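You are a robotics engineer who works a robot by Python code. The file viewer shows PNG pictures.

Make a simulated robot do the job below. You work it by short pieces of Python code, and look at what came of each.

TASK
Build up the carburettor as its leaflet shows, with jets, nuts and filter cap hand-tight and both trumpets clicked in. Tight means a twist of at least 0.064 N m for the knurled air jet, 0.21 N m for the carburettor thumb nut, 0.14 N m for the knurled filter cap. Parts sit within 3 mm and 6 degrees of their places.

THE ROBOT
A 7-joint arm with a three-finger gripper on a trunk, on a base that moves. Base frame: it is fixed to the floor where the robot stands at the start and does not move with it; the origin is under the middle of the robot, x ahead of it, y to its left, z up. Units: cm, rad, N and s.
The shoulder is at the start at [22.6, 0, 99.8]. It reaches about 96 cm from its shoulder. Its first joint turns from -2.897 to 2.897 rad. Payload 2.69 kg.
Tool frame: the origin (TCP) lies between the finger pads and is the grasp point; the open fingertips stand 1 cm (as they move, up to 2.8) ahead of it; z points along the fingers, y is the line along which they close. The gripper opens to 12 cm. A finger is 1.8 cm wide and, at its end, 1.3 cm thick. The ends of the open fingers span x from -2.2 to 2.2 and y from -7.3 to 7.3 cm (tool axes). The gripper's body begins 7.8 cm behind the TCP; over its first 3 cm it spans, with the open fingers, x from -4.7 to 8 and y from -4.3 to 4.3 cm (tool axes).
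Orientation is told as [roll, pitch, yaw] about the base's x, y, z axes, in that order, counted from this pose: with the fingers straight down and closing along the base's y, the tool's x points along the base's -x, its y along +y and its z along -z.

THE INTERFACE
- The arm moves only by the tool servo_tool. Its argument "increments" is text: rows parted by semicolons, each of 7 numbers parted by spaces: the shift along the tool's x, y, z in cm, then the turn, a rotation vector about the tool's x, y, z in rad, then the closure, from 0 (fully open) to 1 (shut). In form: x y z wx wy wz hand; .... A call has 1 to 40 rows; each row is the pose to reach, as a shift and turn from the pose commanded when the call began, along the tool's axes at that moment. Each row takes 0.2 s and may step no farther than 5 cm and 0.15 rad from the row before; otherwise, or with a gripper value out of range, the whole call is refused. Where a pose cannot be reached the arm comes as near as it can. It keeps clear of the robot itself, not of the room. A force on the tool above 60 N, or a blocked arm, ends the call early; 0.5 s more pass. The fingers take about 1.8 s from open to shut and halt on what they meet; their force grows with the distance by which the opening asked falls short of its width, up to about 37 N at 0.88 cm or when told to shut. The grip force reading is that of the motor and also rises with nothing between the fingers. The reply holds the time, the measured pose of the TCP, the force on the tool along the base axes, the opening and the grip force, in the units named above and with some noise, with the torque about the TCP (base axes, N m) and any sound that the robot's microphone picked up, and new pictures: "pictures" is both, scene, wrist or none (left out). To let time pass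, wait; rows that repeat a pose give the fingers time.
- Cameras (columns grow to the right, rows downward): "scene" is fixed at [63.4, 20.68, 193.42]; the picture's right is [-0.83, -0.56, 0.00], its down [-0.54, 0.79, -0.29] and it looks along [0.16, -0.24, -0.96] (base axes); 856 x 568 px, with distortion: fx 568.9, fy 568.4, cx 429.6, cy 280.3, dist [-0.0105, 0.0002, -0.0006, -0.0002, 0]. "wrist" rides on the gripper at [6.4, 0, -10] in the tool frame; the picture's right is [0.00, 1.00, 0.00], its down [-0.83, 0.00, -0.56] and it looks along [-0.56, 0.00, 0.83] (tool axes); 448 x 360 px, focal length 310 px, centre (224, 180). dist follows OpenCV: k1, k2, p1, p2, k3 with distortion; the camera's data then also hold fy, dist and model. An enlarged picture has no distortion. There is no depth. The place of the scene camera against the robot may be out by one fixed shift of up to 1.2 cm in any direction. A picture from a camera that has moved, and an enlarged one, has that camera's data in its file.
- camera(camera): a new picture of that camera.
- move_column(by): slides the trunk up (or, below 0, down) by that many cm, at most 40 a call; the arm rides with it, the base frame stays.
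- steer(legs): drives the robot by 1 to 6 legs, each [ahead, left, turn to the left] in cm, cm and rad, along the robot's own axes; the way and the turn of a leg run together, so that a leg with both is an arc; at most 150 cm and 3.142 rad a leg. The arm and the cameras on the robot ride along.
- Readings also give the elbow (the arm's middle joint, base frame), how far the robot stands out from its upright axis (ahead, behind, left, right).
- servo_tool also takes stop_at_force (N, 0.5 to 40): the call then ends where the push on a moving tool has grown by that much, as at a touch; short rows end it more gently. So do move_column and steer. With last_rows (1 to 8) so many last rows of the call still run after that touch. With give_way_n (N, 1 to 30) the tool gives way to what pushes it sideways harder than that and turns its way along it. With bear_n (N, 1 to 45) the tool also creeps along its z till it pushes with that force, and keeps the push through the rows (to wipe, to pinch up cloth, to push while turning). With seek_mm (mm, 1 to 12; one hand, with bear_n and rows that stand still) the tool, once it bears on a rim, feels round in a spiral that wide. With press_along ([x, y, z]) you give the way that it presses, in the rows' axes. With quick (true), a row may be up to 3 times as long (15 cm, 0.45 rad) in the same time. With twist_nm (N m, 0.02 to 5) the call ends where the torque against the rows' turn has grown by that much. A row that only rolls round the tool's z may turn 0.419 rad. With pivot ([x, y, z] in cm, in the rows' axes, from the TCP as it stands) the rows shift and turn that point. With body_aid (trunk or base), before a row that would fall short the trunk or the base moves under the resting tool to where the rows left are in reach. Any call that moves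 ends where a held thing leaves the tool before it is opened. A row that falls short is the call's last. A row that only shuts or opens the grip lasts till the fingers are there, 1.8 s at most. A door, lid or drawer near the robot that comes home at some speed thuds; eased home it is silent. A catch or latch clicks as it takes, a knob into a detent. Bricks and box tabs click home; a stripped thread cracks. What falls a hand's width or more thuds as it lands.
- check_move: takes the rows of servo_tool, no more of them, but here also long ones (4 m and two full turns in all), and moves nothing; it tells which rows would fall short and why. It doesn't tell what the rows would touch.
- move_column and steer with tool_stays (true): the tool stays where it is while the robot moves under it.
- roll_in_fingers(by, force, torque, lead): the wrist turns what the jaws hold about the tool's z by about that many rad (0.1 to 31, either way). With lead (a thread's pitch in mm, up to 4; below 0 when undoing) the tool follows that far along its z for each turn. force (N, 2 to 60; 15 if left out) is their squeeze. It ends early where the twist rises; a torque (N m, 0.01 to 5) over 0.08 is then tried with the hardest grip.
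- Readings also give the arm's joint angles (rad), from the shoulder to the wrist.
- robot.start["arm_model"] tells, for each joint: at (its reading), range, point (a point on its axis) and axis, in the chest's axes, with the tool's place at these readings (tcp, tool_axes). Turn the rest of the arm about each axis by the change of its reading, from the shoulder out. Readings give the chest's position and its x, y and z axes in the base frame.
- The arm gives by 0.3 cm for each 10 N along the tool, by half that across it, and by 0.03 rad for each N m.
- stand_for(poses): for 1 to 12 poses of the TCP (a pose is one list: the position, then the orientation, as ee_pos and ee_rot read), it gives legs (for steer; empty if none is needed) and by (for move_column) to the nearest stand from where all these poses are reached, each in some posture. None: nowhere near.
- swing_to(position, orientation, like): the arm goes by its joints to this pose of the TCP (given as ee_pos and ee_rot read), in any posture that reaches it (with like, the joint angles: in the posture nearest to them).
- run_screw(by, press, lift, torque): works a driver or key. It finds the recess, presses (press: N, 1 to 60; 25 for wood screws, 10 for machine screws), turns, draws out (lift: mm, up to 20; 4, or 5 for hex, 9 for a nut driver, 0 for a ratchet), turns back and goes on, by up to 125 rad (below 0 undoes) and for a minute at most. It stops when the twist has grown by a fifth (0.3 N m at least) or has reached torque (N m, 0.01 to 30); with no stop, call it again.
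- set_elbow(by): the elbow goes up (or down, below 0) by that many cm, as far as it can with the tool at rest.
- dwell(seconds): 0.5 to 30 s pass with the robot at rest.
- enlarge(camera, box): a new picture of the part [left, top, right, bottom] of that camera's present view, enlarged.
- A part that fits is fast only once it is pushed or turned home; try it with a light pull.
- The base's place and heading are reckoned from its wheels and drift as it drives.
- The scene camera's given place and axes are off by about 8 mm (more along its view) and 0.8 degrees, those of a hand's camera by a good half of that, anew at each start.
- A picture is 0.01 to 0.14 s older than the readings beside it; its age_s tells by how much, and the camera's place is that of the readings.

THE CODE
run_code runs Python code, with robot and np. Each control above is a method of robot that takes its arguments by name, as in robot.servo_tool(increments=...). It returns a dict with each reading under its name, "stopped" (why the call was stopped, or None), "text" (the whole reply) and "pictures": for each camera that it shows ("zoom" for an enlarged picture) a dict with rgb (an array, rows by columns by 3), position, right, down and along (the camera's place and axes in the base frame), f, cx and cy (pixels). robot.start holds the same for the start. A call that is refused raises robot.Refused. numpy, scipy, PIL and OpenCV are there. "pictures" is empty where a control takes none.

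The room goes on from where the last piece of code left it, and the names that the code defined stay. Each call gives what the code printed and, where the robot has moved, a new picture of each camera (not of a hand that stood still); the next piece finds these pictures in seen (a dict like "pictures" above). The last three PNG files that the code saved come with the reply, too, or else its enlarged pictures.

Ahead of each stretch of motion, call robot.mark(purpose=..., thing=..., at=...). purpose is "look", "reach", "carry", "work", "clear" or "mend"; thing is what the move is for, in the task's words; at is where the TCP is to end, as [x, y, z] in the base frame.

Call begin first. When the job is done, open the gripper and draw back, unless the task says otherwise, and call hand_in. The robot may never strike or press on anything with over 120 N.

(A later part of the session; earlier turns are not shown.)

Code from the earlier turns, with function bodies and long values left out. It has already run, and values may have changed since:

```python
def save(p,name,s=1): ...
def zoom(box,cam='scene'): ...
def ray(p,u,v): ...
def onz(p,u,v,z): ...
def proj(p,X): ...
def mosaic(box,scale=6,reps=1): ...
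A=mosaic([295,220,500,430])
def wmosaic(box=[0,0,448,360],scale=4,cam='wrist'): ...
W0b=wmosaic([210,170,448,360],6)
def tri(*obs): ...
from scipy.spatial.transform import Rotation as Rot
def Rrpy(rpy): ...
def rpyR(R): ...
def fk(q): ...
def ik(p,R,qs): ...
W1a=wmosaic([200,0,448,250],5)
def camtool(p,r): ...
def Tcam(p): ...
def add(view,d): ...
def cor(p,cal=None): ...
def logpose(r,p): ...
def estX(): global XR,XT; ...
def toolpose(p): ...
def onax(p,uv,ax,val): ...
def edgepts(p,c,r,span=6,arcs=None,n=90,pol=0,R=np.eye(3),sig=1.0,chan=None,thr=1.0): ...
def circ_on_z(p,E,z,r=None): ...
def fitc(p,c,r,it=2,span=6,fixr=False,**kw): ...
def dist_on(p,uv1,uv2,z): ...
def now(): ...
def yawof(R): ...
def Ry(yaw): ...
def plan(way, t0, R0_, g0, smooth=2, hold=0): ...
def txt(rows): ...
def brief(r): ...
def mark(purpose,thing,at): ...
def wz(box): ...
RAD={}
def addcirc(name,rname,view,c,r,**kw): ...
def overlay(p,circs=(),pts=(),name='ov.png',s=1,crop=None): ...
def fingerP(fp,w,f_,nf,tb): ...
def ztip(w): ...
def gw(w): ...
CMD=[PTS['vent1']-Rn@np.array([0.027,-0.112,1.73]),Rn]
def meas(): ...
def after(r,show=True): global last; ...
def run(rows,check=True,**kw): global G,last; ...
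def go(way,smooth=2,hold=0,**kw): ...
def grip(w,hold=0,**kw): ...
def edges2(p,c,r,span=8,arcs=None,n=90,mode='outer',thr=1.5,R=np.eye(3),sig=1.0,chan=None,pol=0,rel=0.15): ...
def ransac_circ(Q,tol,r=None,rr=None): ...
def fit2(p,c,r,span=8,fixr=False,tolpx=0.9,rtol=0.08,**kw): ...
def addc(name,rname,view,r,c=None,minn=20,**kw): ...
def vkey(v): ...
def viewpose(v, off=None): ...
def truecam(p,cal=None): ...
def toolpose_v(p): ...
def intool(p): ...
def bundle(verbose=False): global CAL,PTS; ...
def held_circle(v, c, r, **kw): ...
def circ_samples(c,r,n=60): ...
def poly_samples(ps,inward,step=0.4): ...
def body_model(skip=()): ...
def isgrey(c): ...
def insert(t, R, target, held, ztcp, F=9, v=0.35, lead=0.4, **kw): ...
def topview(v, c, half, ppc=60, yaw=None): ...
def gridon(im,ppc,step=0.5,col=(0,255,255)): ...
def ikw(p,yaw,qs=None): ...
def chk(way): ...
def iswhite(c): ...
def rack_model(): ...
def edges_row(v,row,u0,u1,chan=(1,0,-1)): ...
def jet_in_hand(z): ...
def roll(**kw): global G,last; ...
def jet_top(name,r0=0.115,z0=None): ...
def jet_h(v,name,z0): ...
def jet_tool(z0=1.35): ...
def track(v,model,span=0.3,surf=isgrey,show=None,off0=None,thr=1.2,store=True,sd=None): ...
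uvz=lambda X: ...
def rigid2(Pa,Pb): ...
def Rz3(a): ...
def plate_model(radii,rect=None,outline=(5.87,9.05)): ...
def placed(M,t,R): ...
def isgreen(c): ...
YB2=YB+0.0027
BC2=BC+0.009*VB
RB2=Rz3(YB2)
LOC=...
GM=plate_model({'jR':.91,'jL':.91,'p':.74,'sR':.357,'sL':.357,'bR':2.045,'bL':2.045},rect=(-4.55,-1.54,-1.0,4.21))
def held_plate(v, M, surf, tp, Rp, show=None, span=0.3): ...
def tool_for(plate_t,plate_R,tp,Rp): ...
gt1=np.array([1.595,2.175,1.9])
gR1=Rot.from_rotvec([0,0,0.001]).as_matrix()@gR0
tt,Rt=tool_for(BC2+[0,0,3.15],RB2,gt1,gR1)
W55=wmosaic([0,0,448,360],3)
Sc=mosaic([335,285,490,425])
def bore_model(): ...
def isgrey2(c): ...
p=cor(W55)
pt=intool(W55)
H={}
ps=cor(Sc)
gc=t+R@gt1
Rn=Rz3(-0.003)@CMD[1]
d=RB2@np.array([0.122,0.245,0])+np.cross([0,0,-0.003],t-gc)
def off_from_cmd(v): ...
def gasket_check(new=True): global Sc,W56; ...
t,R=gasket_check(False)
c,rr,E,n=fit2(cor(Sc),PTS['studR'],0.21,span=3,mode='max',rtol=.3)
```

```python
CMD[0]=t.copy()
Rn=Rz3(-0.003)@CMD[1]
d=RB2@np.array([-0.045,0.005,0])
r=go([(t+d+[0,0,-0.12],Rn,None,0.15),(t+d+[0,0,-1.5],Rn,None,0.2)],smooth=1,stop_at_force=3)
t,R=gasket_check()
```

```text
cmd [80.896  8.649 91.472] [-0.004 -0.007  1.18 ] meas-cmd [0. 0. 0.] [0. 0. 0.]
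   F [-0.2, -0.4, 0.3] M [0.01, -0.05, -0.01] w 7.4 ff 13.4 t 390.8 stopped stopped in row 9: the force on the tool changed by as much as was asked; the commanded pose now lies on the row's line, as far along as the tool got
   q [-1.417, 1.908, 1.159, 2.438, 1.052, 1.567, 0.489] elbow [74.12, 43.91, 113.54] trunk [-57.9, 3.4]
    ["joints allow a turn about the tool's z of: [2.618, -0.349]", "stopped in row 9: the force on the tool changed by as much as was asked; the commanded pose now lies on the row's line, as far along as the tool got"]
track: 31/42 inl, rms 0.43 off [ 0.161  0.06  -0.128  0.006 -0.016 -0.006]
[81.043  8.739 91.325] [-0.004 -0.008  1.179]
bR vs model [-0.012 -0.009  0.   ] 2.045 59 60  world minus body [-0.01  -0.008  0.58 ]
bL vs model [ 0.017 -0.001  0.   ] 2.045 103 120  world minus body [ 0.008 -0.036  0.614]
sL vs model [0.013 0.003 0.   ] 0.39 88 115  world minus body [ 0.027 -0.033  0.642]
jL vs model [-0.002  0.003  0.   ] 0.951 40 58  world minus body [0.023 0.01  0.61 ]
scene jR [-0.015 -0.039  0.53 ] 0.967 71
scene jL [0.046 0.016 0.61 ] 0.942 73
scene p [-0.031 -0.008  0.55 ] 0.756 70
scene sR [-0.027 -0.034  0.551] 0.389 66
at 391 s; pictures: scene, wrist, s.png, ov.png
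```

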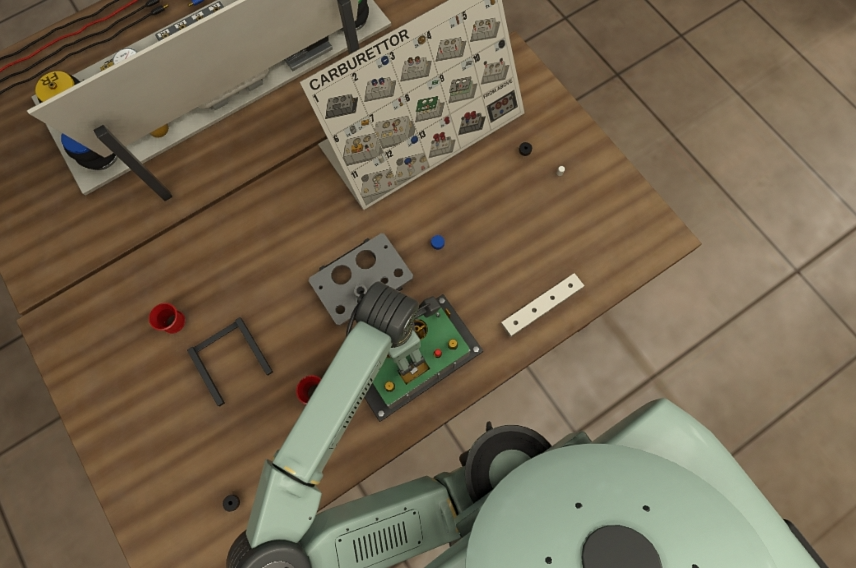

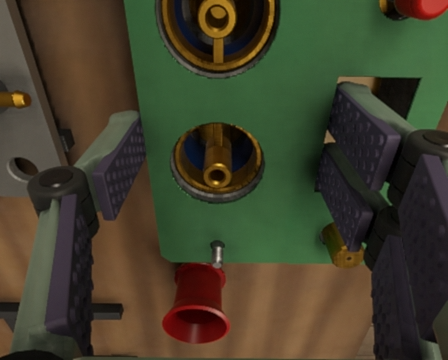

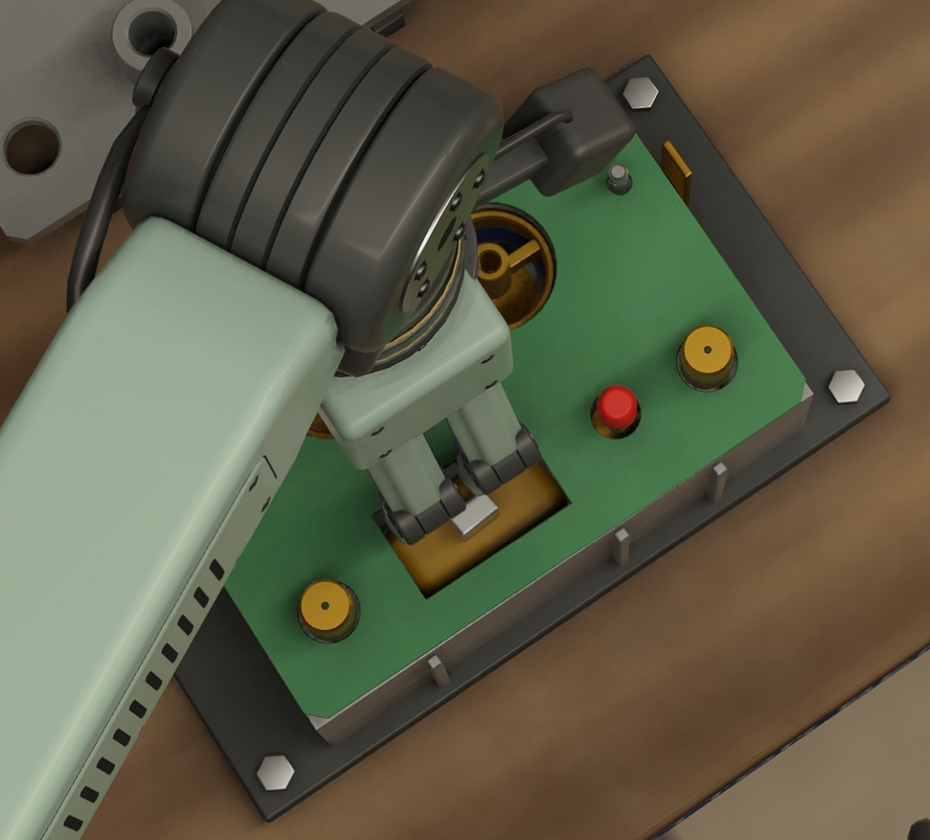

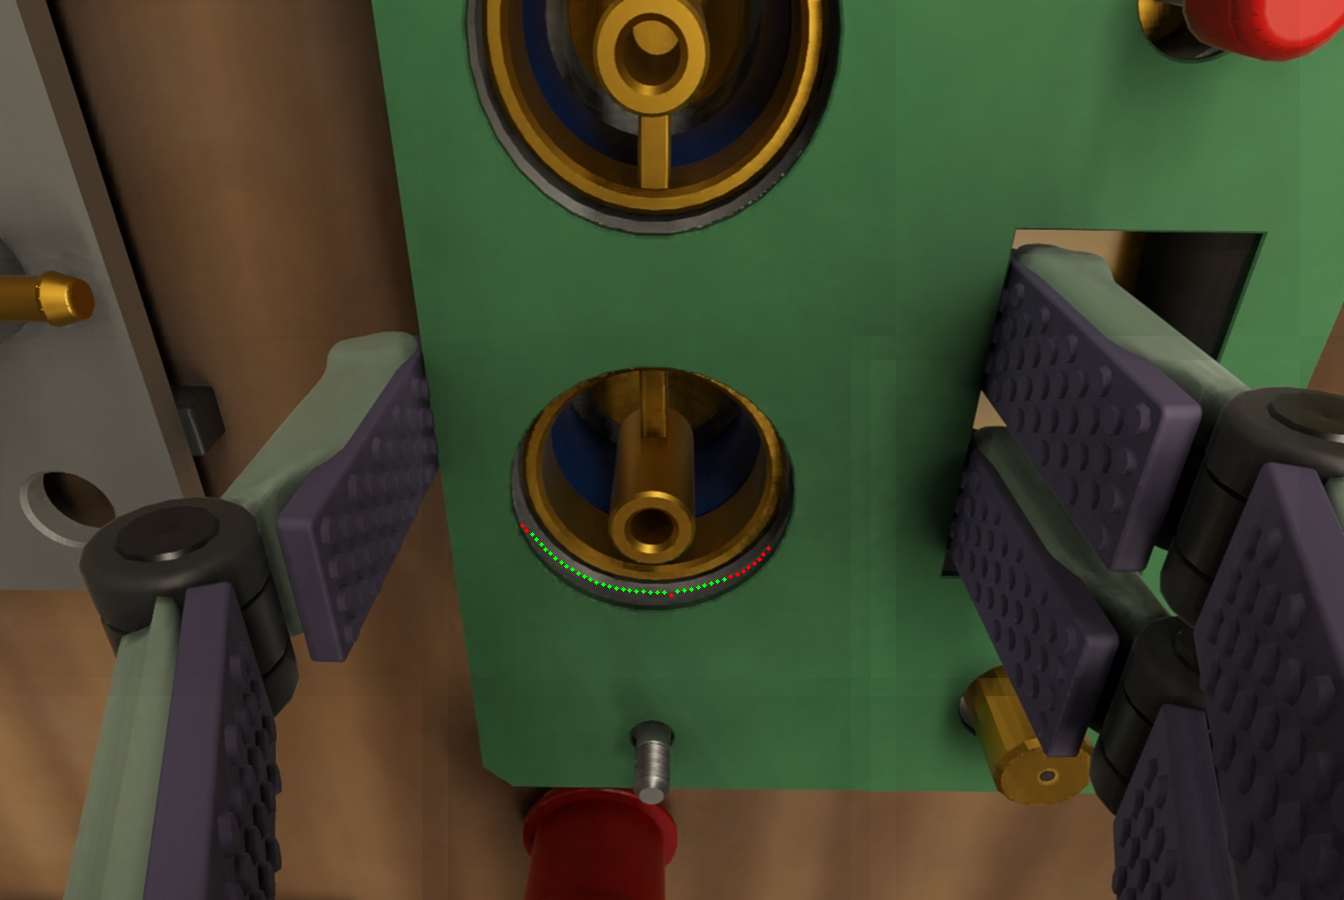

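```python
CMD[0]=t.copy();CMD[1]=Ry(YB2+np.pi/2)
mark('clear','gasket',CMD[0]+[0,0,0.5])
r=run([[0,0,0,0,0,0,gw(7.9)],[0,0,-0.1,0,0,0,gw(8.2)],[0,0,-0.4,0,0,0,gw(8.2)]])
Sc=mosaic([335,285,490,425]);Sc['id']='scene';save(Sc,'s.png')
W57=wmosaic([0,0,448,300],3);save(W57,'z.png')
ps=cor(Sc)
for k,r0 in(('jR',.92),('jL',.92),('p',.74)):
    g=BC2+RB2@LOC[k];c,rr,E,n=fit2(ps,g+[0,0,0.15],r0,span=4,mode='max',chan=[-1,1.,0],pol=1,rtol=.1,arcs=[(20,160)]);print('scene',k,RB2.T@(c-g),round(rr,3),len(E))
t,R=track(W57,placed(GM,BC2+[0,0,0.15],RB2),surf=isgreen,span=0.25,off0=off_from_cmd(W57));print(t-CMD[0])
```

```text
cmd [81.043  8.739 91.725] [0.   0.   1.18] meas-cmd [-0.083  0.032  0.159] [-0.005 -0.006  0.   ]
   F [-0.9, -1.3, 0.4] M [-0.04, -0.02, -0.01] w 8.12 ff 0.1 t 392.0 stopped None
   q [-1.419, 1.911, 1.145, 2.433, 1.04, 1.574, 0.49] elbow [74.15, 44.04, 113.67] trunk [-57.9, 3.4]
    ["joints allow a turn about the tool's z of: [2.618, -0.349]"]
scene jR [-0.022 -0.011  0.15 ] 0.934 35
scene jL [0.025 0.01  0.15 ] 0.936 34
scene p [-0.002 -0.007  0.15 ] 0.759 35
track: 128/185 inl, rms 0.56 off [ 0.083  0.007 -0.065  0.14  -0.019  0.345]
[-0.043  0.023  0.08 ]
at 392 s; pictures: scene, wrist, s.png, z.png
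```

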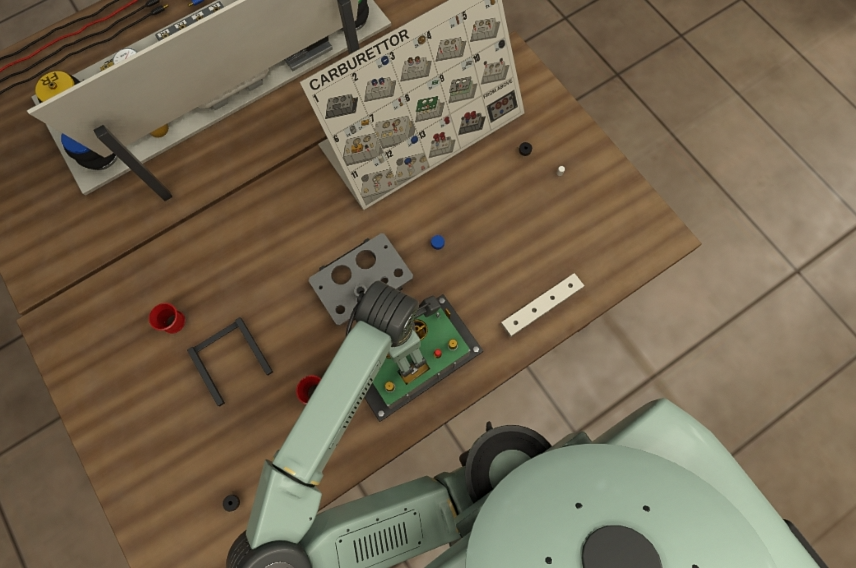

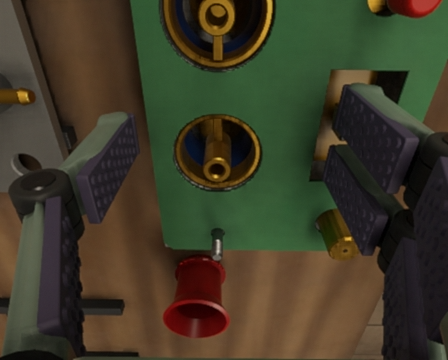

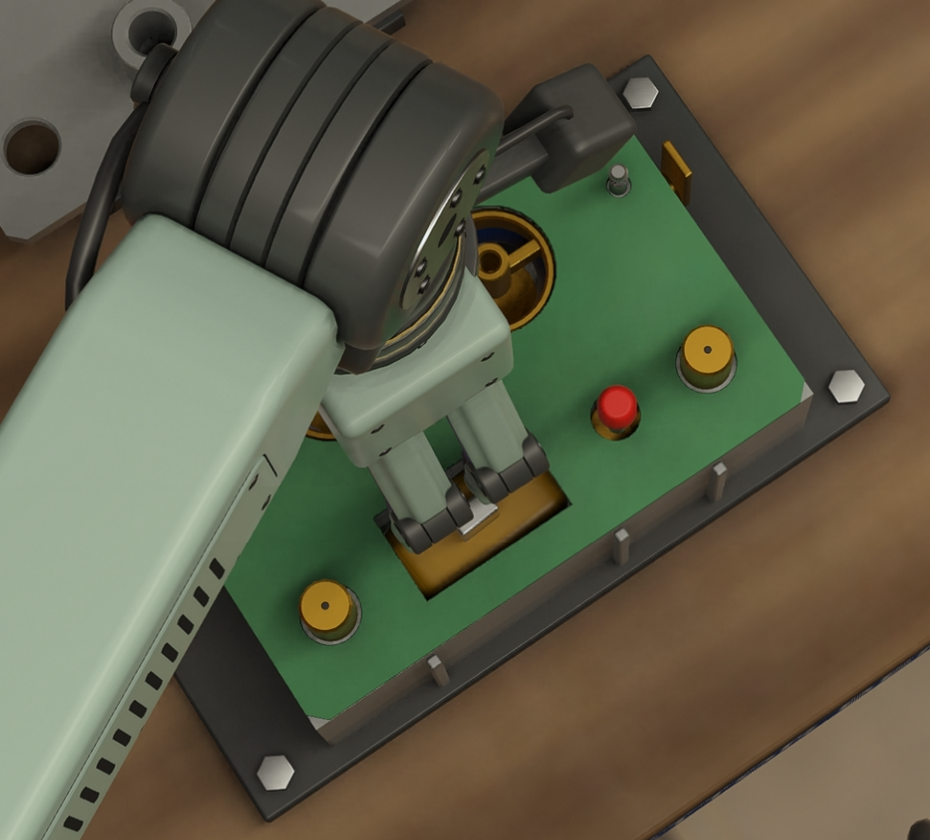

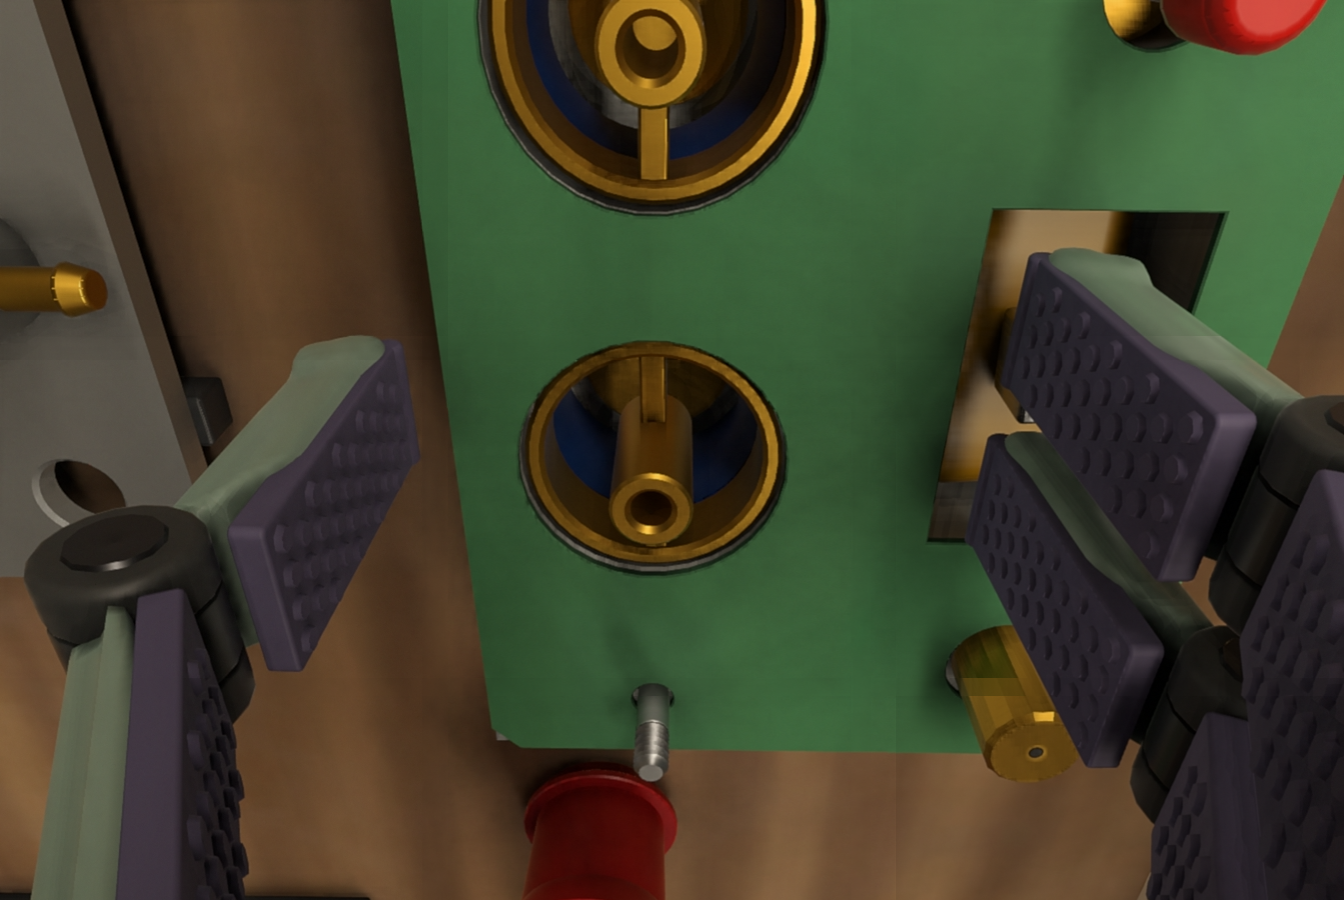

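```python
CMD[0]=t.copy()
zc=PTS['cov_jR'][2];CHo={}
for v in(A,W1a):
  p=cor(v)
  for k,g,r0 in[('jR',PTS['cov_jR'],1.0),('jL',PTS['cov_jL'],1.0),('p',PTS['cov_p'],.83),('sR',PTS['cov_sR'],.465),('sL',PTS['cov_sL'],.465),('bR',onz(cor(A),425,236,zc),2.12),('bL',onz(cor(A),277,327,zc),2.12)]:
    c,rr,E,n=fit2(p,g,r0,span=5,rtol=.12,thr=.8);print(k,uvz(c),round(rr,3),len(E),n)
    if v is W1a: CHo[k]=c
ca,cRm,ct,sc,err=rigid2([LOC[k] for k in CHo],[CHo[k] for k in CHo]);CC=np.r_[ct,zc];RC=Rz3(ca);print('cover yaw-YB2',ca-YB2,sc,err,uvz(CC))
cb,rr,E,n=fit2(cor(A),PTS['cov_boss'],.845,span=4);print('boss in',RC.T@(cb-CC),rr)
cb2,rr,E,n=fit2(cor(W1a),PTS['cov_boss'],.845,span=4);print('boss in',RC.T@(cb2-CC),rr)
print('boss out',fit2(cor(A),PTS['cov_boss'],1.4,span=5,mode='inner',thr=.6)[1])
X,e=tri((cor(A),(441,503)),(cor(W0b),(543,835)),(cor(W57),(96,291)));print('pipe tip',RC.T@(X-CC),e)
save(np.hstack([gridon(topview(cor(v),CC+RC@[-3.05,1.6,z],3.4,70,yaw=ca),70,.5) for v,z in((A,2.73),(W57,1.2),(W0b,1.2))]),'tv.png')
```

```text
jR [85.247 30.743 83.802] 1.0 75 90
jL [85.237 44.435 83.802] 0.999 88 90
p [85.443 33.944 83.803] 0.82 73 90
sR [91.345 29.823 83.803] 0.42 69 90
sL [91.357 45.357 83.804] 0.461 73 90
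bR [91.3   34.684 83.802] 2.075 73 90
bL [91.29  40.499 83.802] 2.081 75 90
jR [85.225 30.75  83.802] 1.009 81 90
jL [85.199 44.423 83.802] 1.011 84 88
p [85.424 33.967 83.803] 0.837 85 90
sR [91.357 29.857 83.803] 0.462 88 90
sL [91.324 45.34  83.804] 0.466 88 90
bR [91.349 34.686 83.802] 2.147 73 90
bL [91.338 40.519 83.802] 2.149 81 90
cover yaw-YB2 -0.0005367590427415303 1.0001423342182996 0.0057792464067238924 [88.468 37.594 83.802]
boss in [-3.015  1.596  2.734] 0.8402662301730566
boss in [-2.997  1.634  2.734] 0.8478649272294481
boss out 1.2781435627948972
pipe tip [-5.861  1.655  1.11 ] [0.09246705727968245, 0.05917193166714161, 0.1482442809094692]
at 392 s; pictures: tv.png
```

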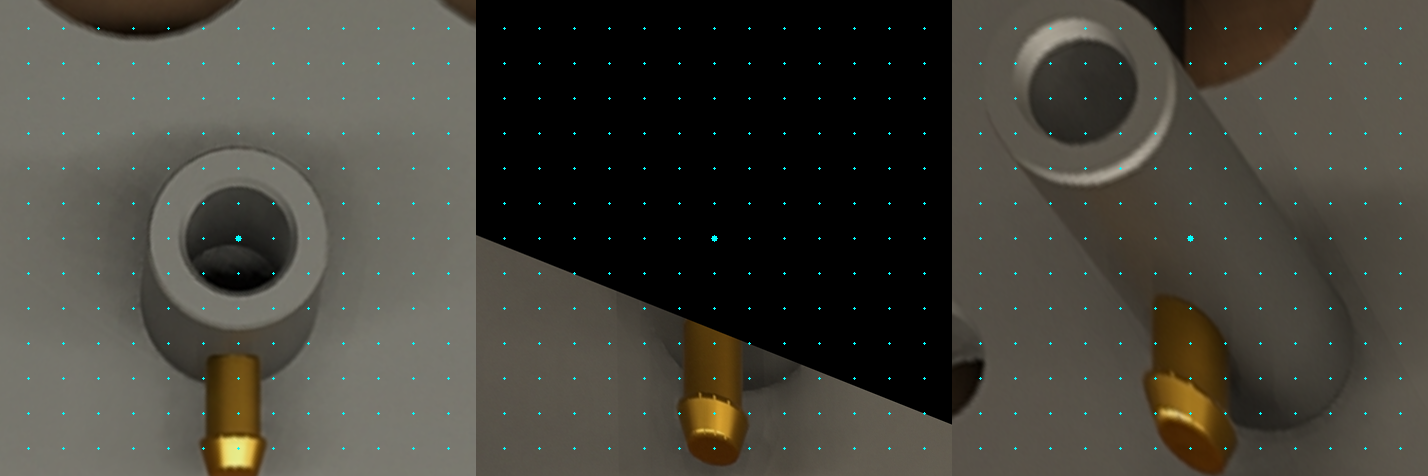

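```python
CM=plate_model({'jR':1.01,'jL':1.01,'p':.837,'sR':.464,'sL':.464,'bR':2.149,'bL':2.149},outline=None)
BOSS=np.array([-3.03,1.612,2.71]);PHI=1.04
yc=ca+PHI
tg=CC+RC@BOSS+[0,0,-0.85+ztip(2.55)]-Ry(yc)@np.array([0,0.04,0])
print(chk([(CMD[0]+[0,0,3],yawof(CMD[1])),(tg+[0,0,5],yc),(tg,yc),(tg+[0,0,9],yc),(tg-CC+BC2+[0,0,4.2],yc),(tg-CC+BC2+[0,0,0.8],yc)]))
mark('reach','carburettor cover',tg)
t=CMD[0]
r=go([(t+[0,0,2.8],None,None,1.4),(np.r_[t[:2]*0.25+tg[:2]*0.75,94.5],yc,gw(4.4)),(tg+[0,0,3],yc,gw(4.4),2.5),(tg+[0,0,0.1],None,None,1.2)])
W58=wmosaic([0,0,448,300],3);t,R=track(W58,placed(CM,CC,RC),surf=isgrey2,span=0.3,show='ov.png',thr=1.0)
print(t,rpyR(R),'err in tool',R.T@(tg-t),yawof(R)-yc)
```

```text
every row is in reach
cmd [93.957  3.461 88.534] [0.    0.    0.649] meas-cmd [-0.024 -0.005 -0.066] [ 0.001 -0.009  0.003]
   F [0.2, 0.4, 0.0] M [0.02, 0.0, -0.05] w 4.27 ff 0.0 t 394.8 stopped None
   q [-1.105, 1.784, 1.374, 2.047, 1.297, 1.649, 1.131] elbow [82.93, 37.68, 108.55] trunk [-57.9, 3.4]
    ["joints allow a turn about the tool's z of: [1.92, -4.189]"]
track: 129/145 inl, rms 0.45 off [ 0.135 -0.026  0.092  0.086 -0.065  0.21 ]
[94.082  3.407 88.538] [ 0.002 -0.009  0.652] err in tool [0.067 0.118 0.104] 0.003335930434362755
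at 395 s; pictures: scene, wrist, ov.png
```

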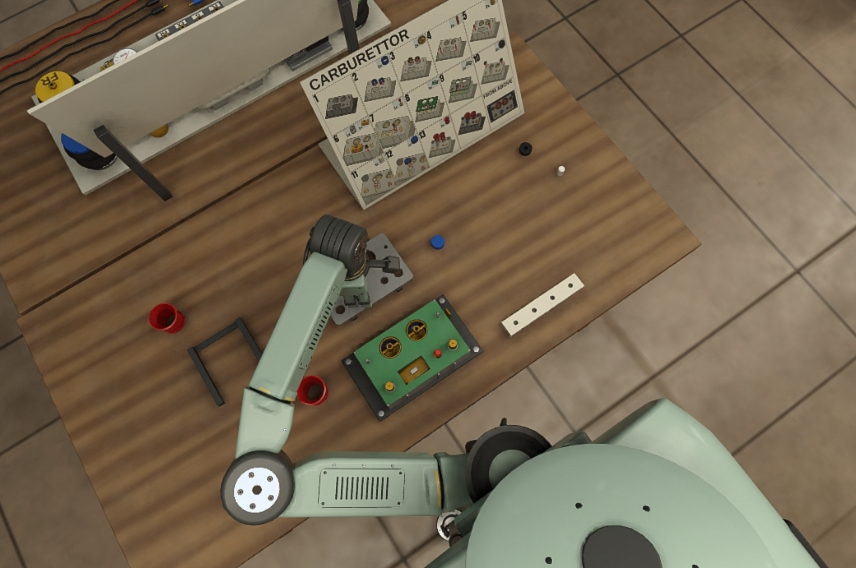

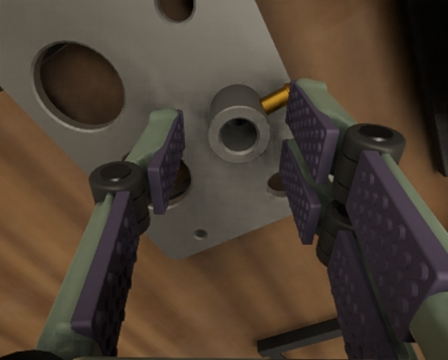

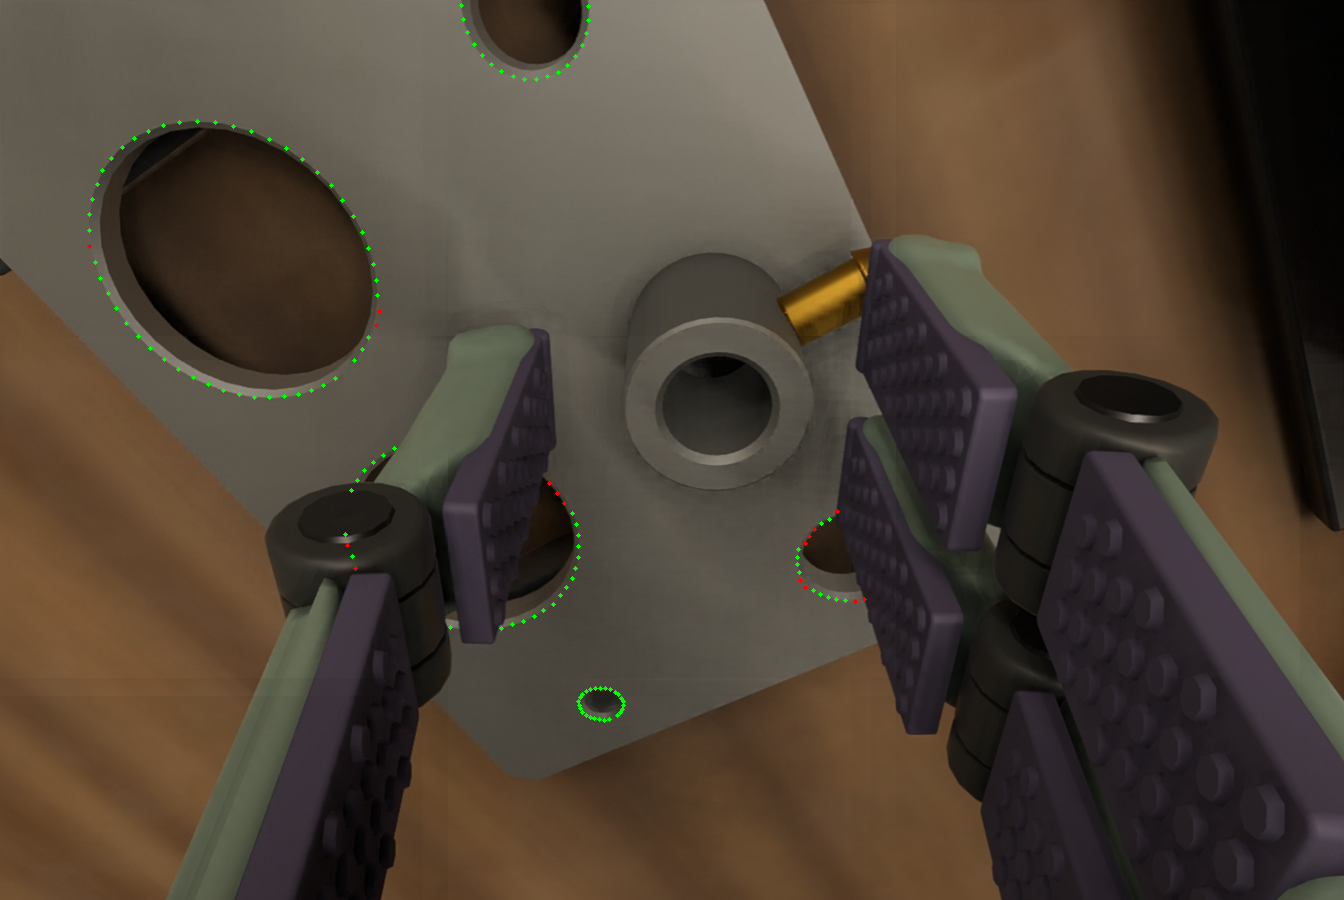

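```python
import inspect
print(CMD, t, R, CC, ca, yc)
r=robot.camera(camera='wrist')
print(r['text'])
```

```text
[array([93.957,  3.461, 88.534]), array([[-0.797, -0.605,  0.   ],
       [-0.605,  0.797,  0.   ],
       [ 0.   ,  0.   , -1.   ]])] [94.082  3.407 88.538] [[-0.795 -0.607  0.006]
 [-0.607  0.795  0.007]
 [-0.009  0.002 -1.   ]] [96.12   0.848 83.802] -0.39083675904274157 0.6491632409572585
taken
at 395 s; pictures: none, as the robot has not moved
```

```python
CMD[0]=t.copy()
tg=t+CMD[1]@np.array([0.067,0.118,0.10])
mark('reach','cover',tg)
r=run([[0.067,0.118,0.10,0,0,0,gw(3.3)],[0.067,0.118,0.10,0,0,0,gw(2.7)],[0.067,0.118,0.10,0,0,0,gw(1.6)],[0.067,0.118,0.10,0,0,0,gw(1.6)],[0.067,0.118,0.10,0,0,0,gw(1.6)]],check=False)
print(r['text'])
v=wmosaic();W60=v
t,R=track(v,placed(CM,CC,RC),surf=isgrey2,off0=off_from_cmd(v),span=0.25,show='a.png')
print(t,rpyR(R) if False else R)
tp,Rp=R.T@(CC-t),R.T@RC
print(tp,Rot.from_matrix(Rp).as_rotvec())
```

```text
cmd [93.957  3.46  88.438] [0.    0.    0.649] meas-cmd [-0.172  0.045  0.146] [ 0.002 -0.009  0.003]
   F [1.1, -0.8, 3.6] M [0.07, 0.09, 0.07] w 2.43 ff 29.9 t 396.6 stopped None
   q [-1.108, 1.784, 1.372, 2.053, 1.297, 1.648, 1.131] elbow [83.01, 37.58, 108.36] trunk [-57.9, 3.4]
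    ['mean force: [0.9, -1.0, 2.61]', "joints allow a turn about the tool's z of: [1.92, -4.189]"]
time_s: 396.6
ee_pos: [93.75, 3.51, 88.59]
ee_rot: [0.001, -0.01, 0.653]
contact_force: [1.1, -0.8, 3.6]
mean force: [0.9, -1.0, 2.61]
ft_torque: [0.07, 0.09, 0.07]
gripper_width: 2.43
finger_force: 29.9
joint angles: [-1.108, 1.784, 1.372, 2.053, 1.297, 1.648, 1.131]
elbow: [83.01, 37.58, 108.36]
joints allow a turn about the tool's z of: [1.92, -4.189]
trunk travel left (down, up): [-57.9, 3.4]
robot x, y, heading: [33.22, 24.71, -0.379]
stands out: [69.3, 30.6, 36.7, 30.6]
chest position: [45.04, 20.72, 100.15]
chest axes: [[0.9274, -0.3741, 0.0002], [0.3741, 0.9274, 0.0], [-0.0002, 0.0, 1.0]]
track: 101/121 inl, rms 0.51 off [ 0.152 -0.018 -0.055  0.237 -0.126 -0.768]
[93.977  3.482 88.525] [[-0.796 -0.605  0.005]
 [-0.605  0.796  0.007]
 [-0.008  0.002 -1.   ]]
[-0.076 -3.405  4.716] [ 1.559 -2.721 -0.009]
at 397 s; pictures: scene, wrist, a.png
```

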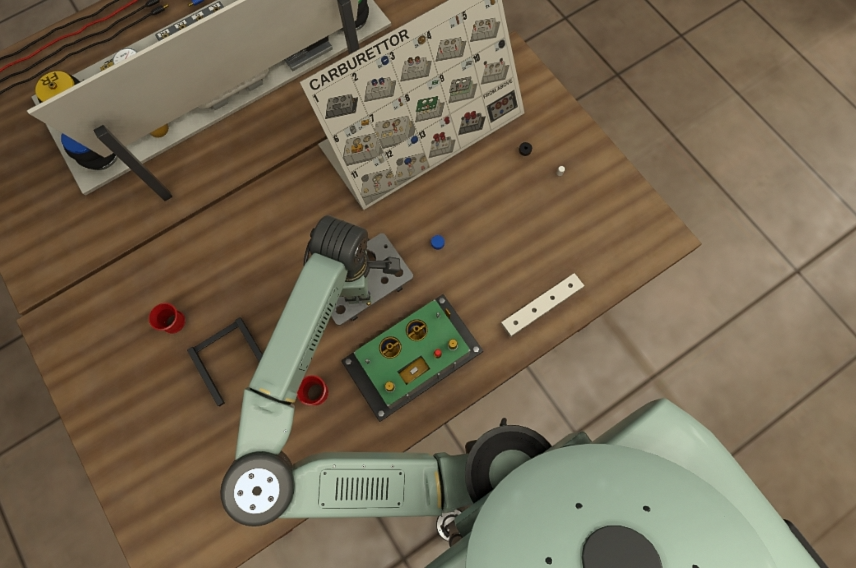

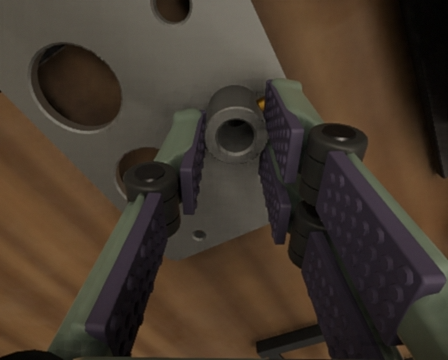

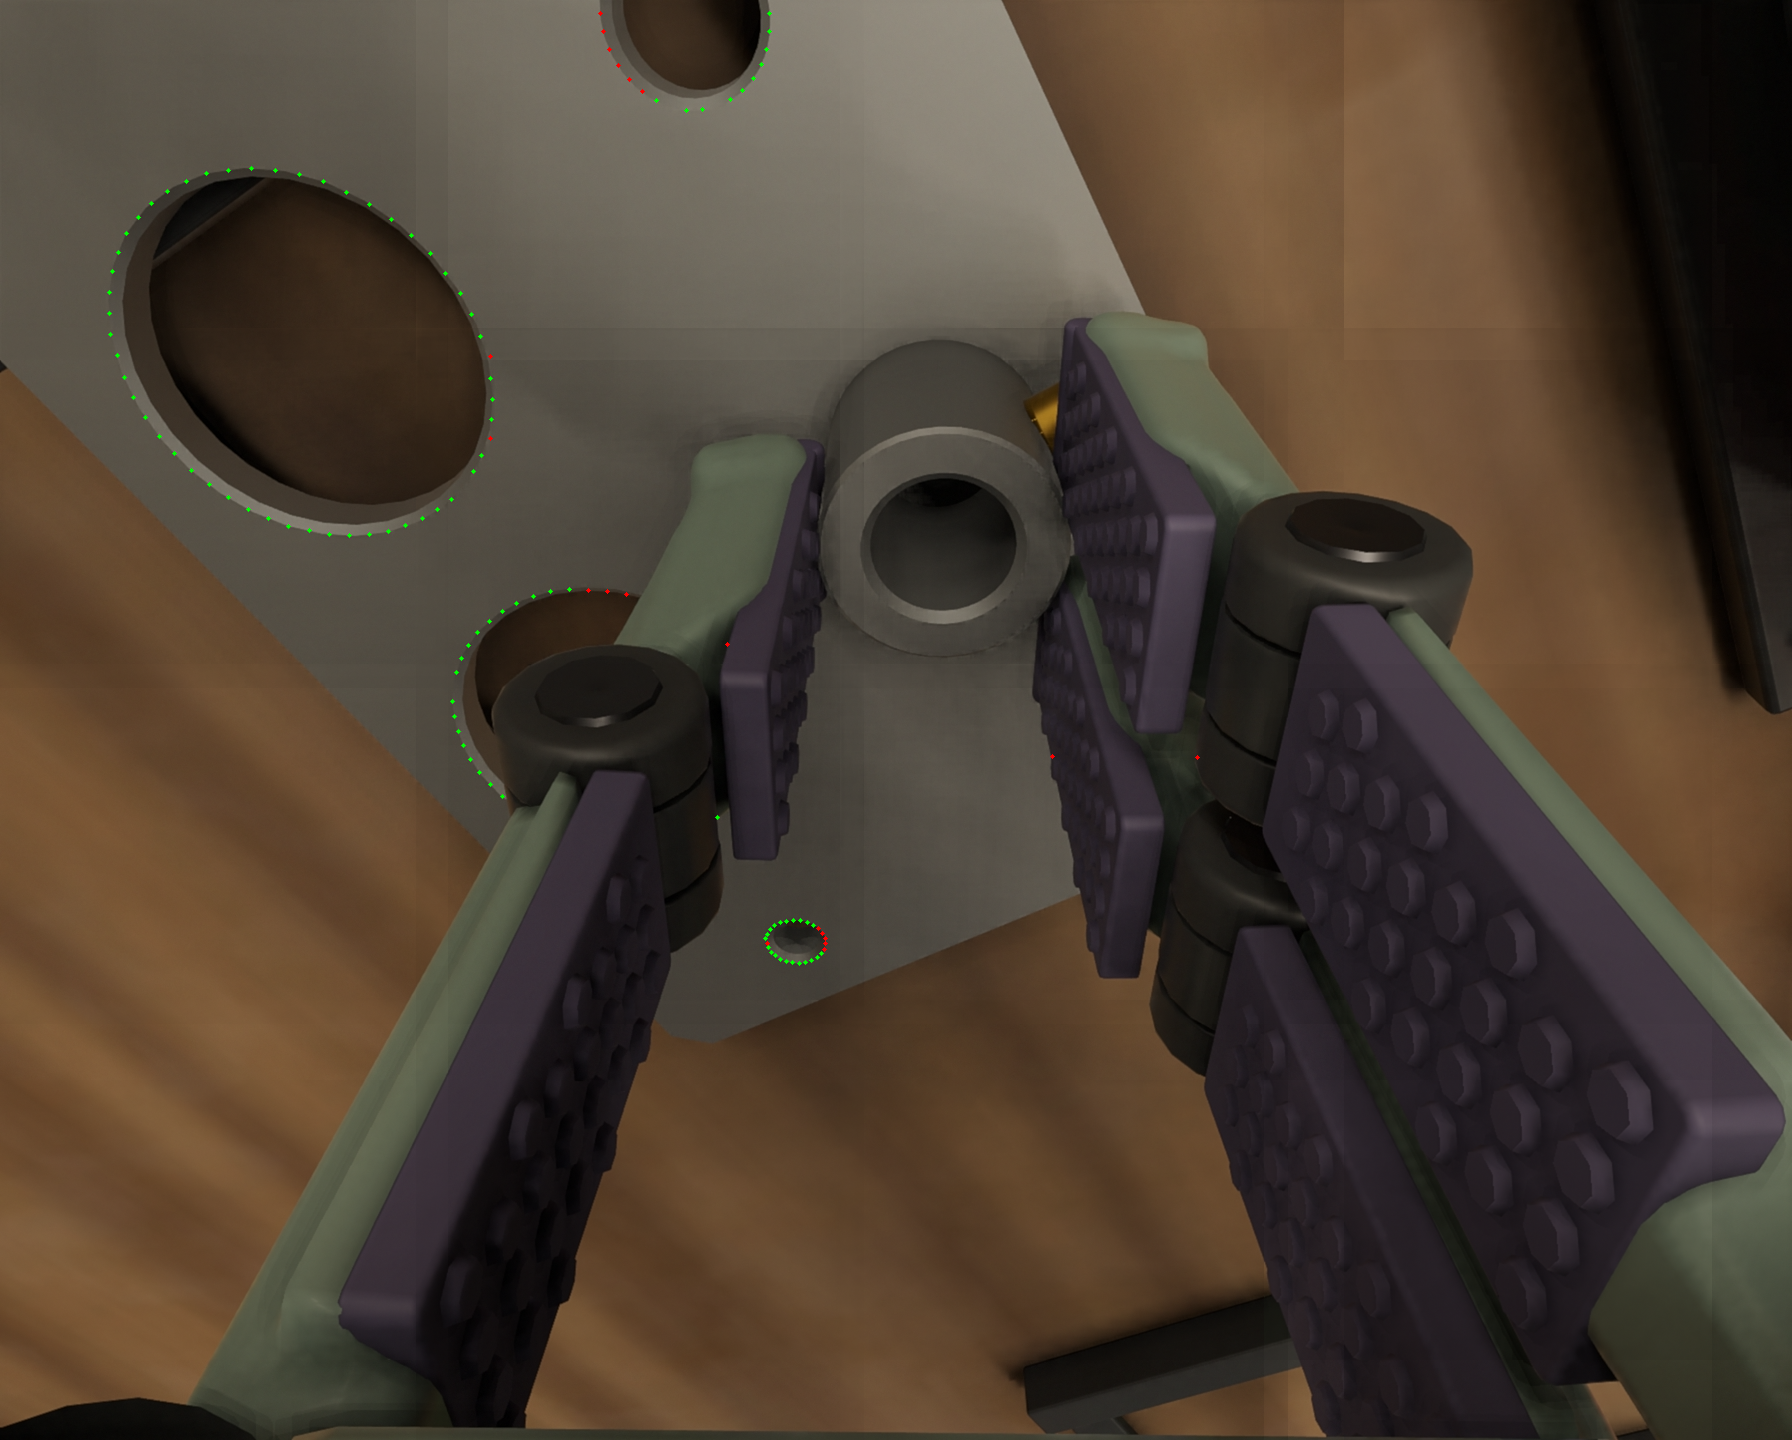

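```python
tp0,Rp0=held_plate(v,CM,isgrey2,tp,Rp,span=0.15)
print(tp0,Rot.from_matrix(Rp0@Rp.T).as_rotvec())
p0=CMD[0].copy()
mark('carry','cover',p0+[0,0,10.2])
r=go([(p0+[0,0,1.0],None,1.0,0.5),(p0+[0,0,10.2],None,1.0,2.0)],smooth=1,hold=2)
v=wmosaic();W61=v
tp1,Rp1=held_plate(v,CM,isgrey2,tp0,Rp0,span=0.3,show='a.png')
print(tp1,Rot.from_matrix(Rp1@Rp0.T).as_rotvec())
```

```text
track: 106/120 inl, rms 0.36 off [-0.001  0.007 -0.009  0.529 -0.423 -1.793]
[-0.069 -3.401  4.711] [ 0.     0.001 -0.002]
cmd [93.957  3.46  98.638] [0.    0.    0.649] meas-cmd [-0.255  0.068  0.083] [ 0.003 -0.008  0.003]
   F [0.7, -0.8, -3.6] M [0.12, 0.05, -0.03] w 2.43 ff 30.2 t 398.9 stopped None
   q [-1.089, 1.904, 1.199, 1.92, 1.127, 1.789, 1.166] elbow [82.07, 36.2, 113.01] trunk [-57.9, 3.4]
    ['mean force: [0.14, -0.27, -3.98]', "joints allow a turn about the tool's z of: [1.92, -4.189]"]
track: 110/125 inl, rms 0.34 off [ 0.006  0.003  0.007 -0.257  0.332  0.224]
[-0.068 -3.401  4.715] [-0. -0.  0.]
at 399 s; pictures: scene, wrist, a.png
```

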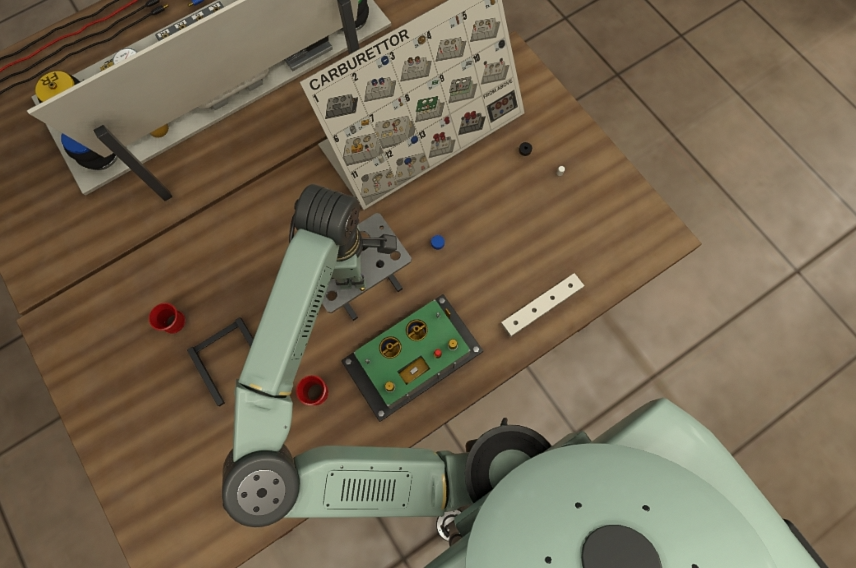

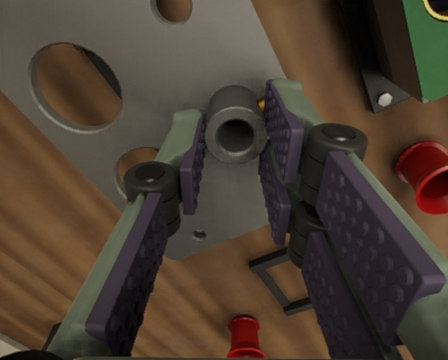

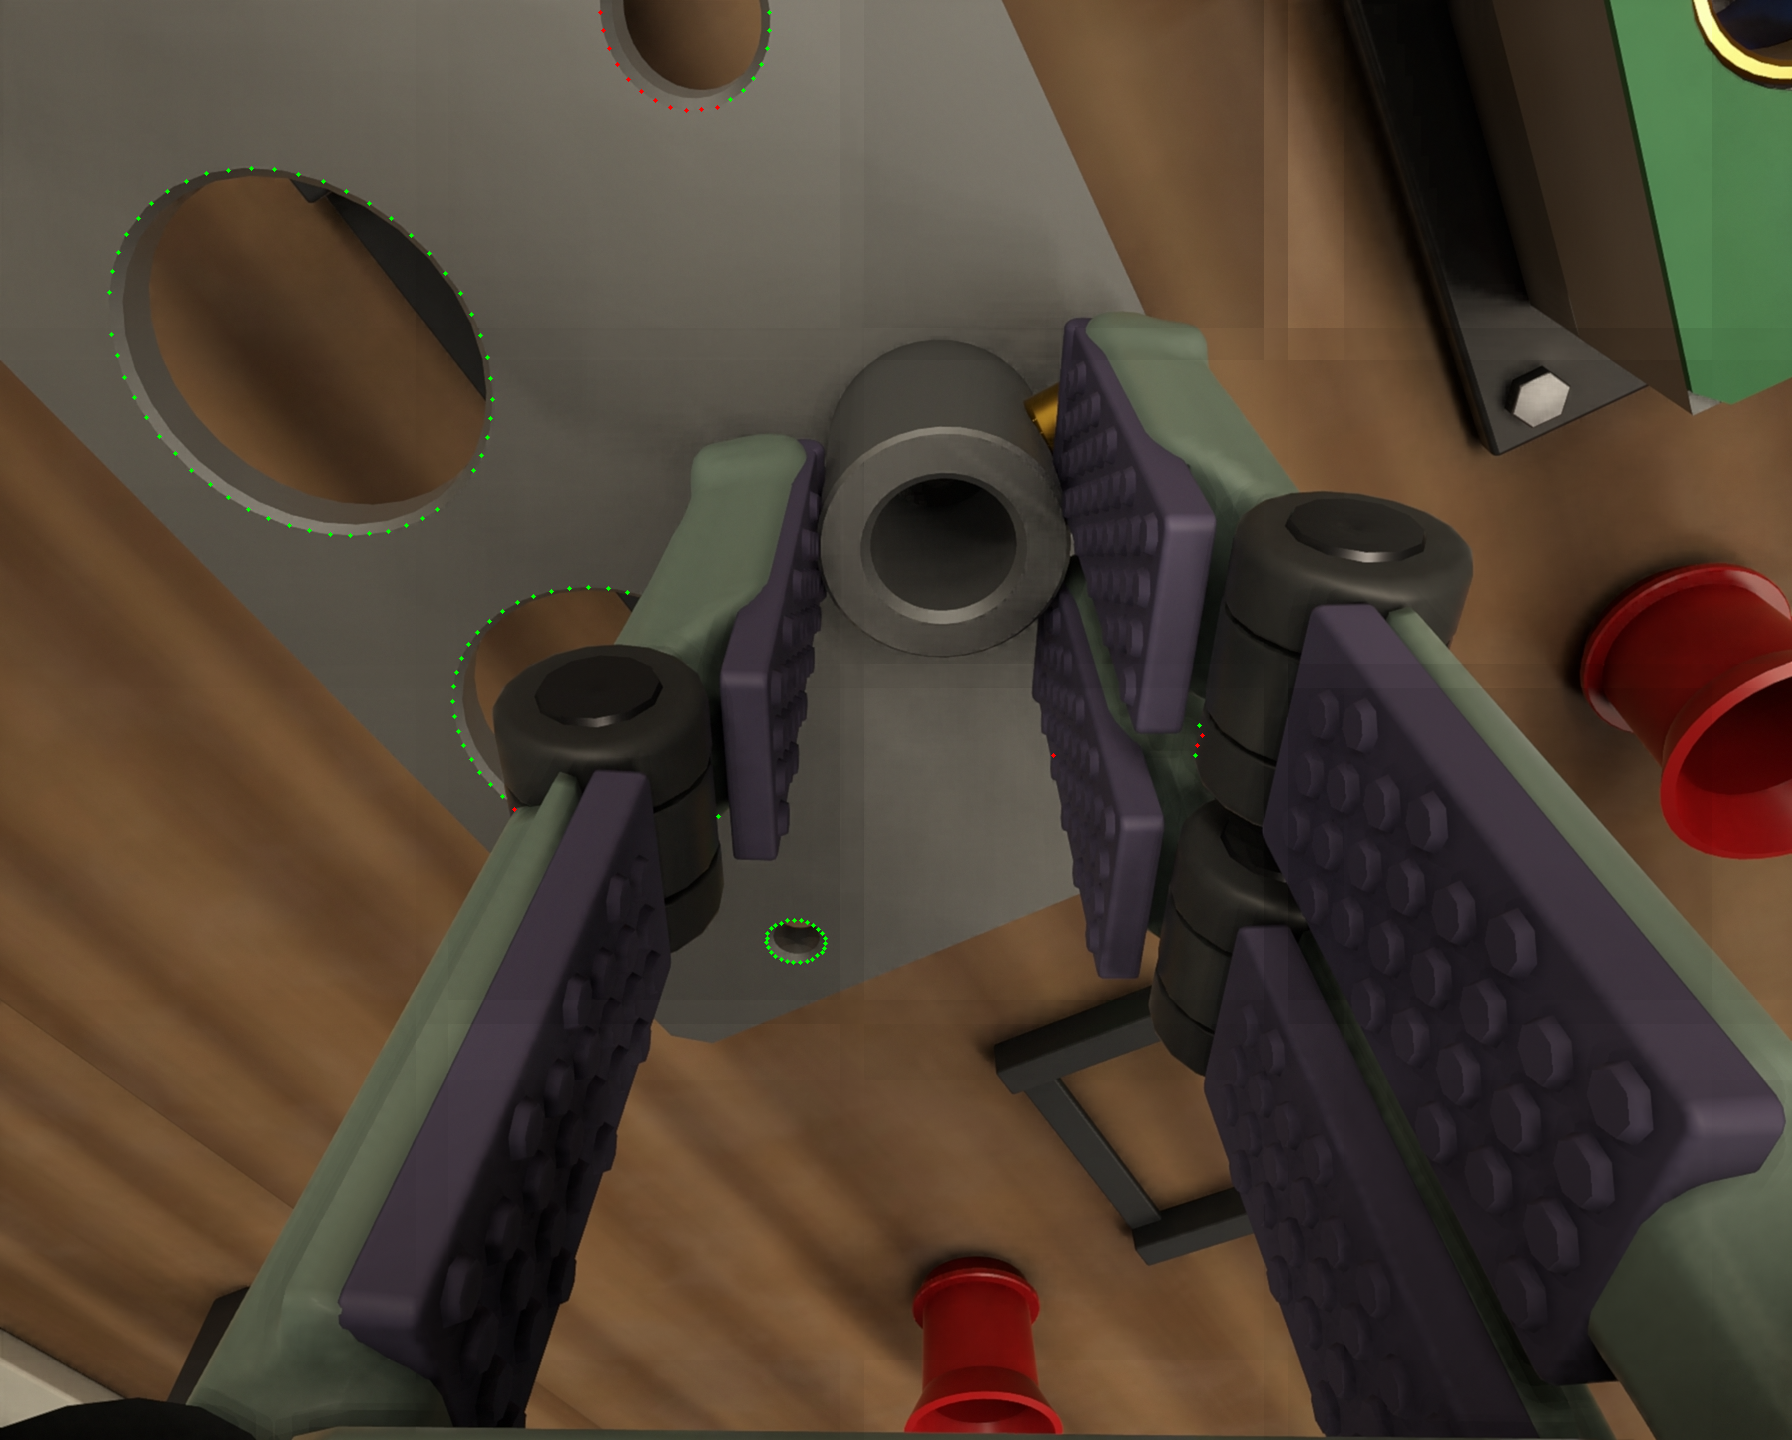

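```python
Tt,Rt=tool_for(BC2+[0,0,3.9],RB2,tp1,Rp1)
print(BC2,Tt,yawof(Rt),Rot.from_matrix(Rt@Ry(yawof(Rt)).T).as_rotvec())
dR=CMD[1]@R.T   # cmd relative to true
print(Rot.from_matrix(dR).as_rotvec(), CMD[0]-p0, p0-t)
```

```text
[78.444  8.111 88.82 ] [76.31  10.748 97.442] 0.6490427325570124 [ 0.007 -0.005  0.   ]
[-0.007  0.005 -0.001] [ 0.   0.  10.2] [-0.019 -0.021 -0.087]
at 399 s; pictures: none, as the robot has not moved
```

```python
mark('carry','cover',Tt)
p1=CMD[0].copy()
mid=Tt+(p1-Tt)*0.15; mid[2]=p1[2]-0.2
r=go([(mid,0.648,1.0,2.5),(Tt+[0,0,-0.05],0.648,1.0,1.2)],smooth=2,hold=2)
v=wmosaic();W62=v
save(v['rgb'],'a.png')
S1=mosaic([335,285,490,425]);S1['id']='scene';save(S1['rgb'],'b.png')
tp2,Rp2=held_plate(v,CM,isgrey2,tp1,Rp1,span=0.15)
print(tp2,Rot.from_matrix(Rp2@Rp1.T).as_rotvec())
```

```text
cmd [76.31  10.748 97.392] [0.    0.    0.648] meas-cmd [-0.187  0.106 -0.033] [ 0.001 -0.009  0.004]
   F [-0.3, -0.4, -4.0] M [0.05, 0.08, 0.0] w 2.43 ff 30.2 t 401.8 stopped None
   q [-1.449, 1.836, 0.866, 2.463, 0.852, 1.766, 0.922] elbow [73.32, 45.62, 111.77] trunk [-57.9, 3.4]
    ['mean force: [0.06, -0.02, -4.07]', "joints allow a turn about the tool's z of: [2.269, -0.349]"]
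track: 107/124 inl, rms 0.37 off [-0.017 -0.007 -0.016  0.445 -1.57   0.173]
[-0.063 -3.398  4.711] [-0.001  0.002  0.   ]
at 402 s; pictures: scene, wrist, a.png, b.png
```

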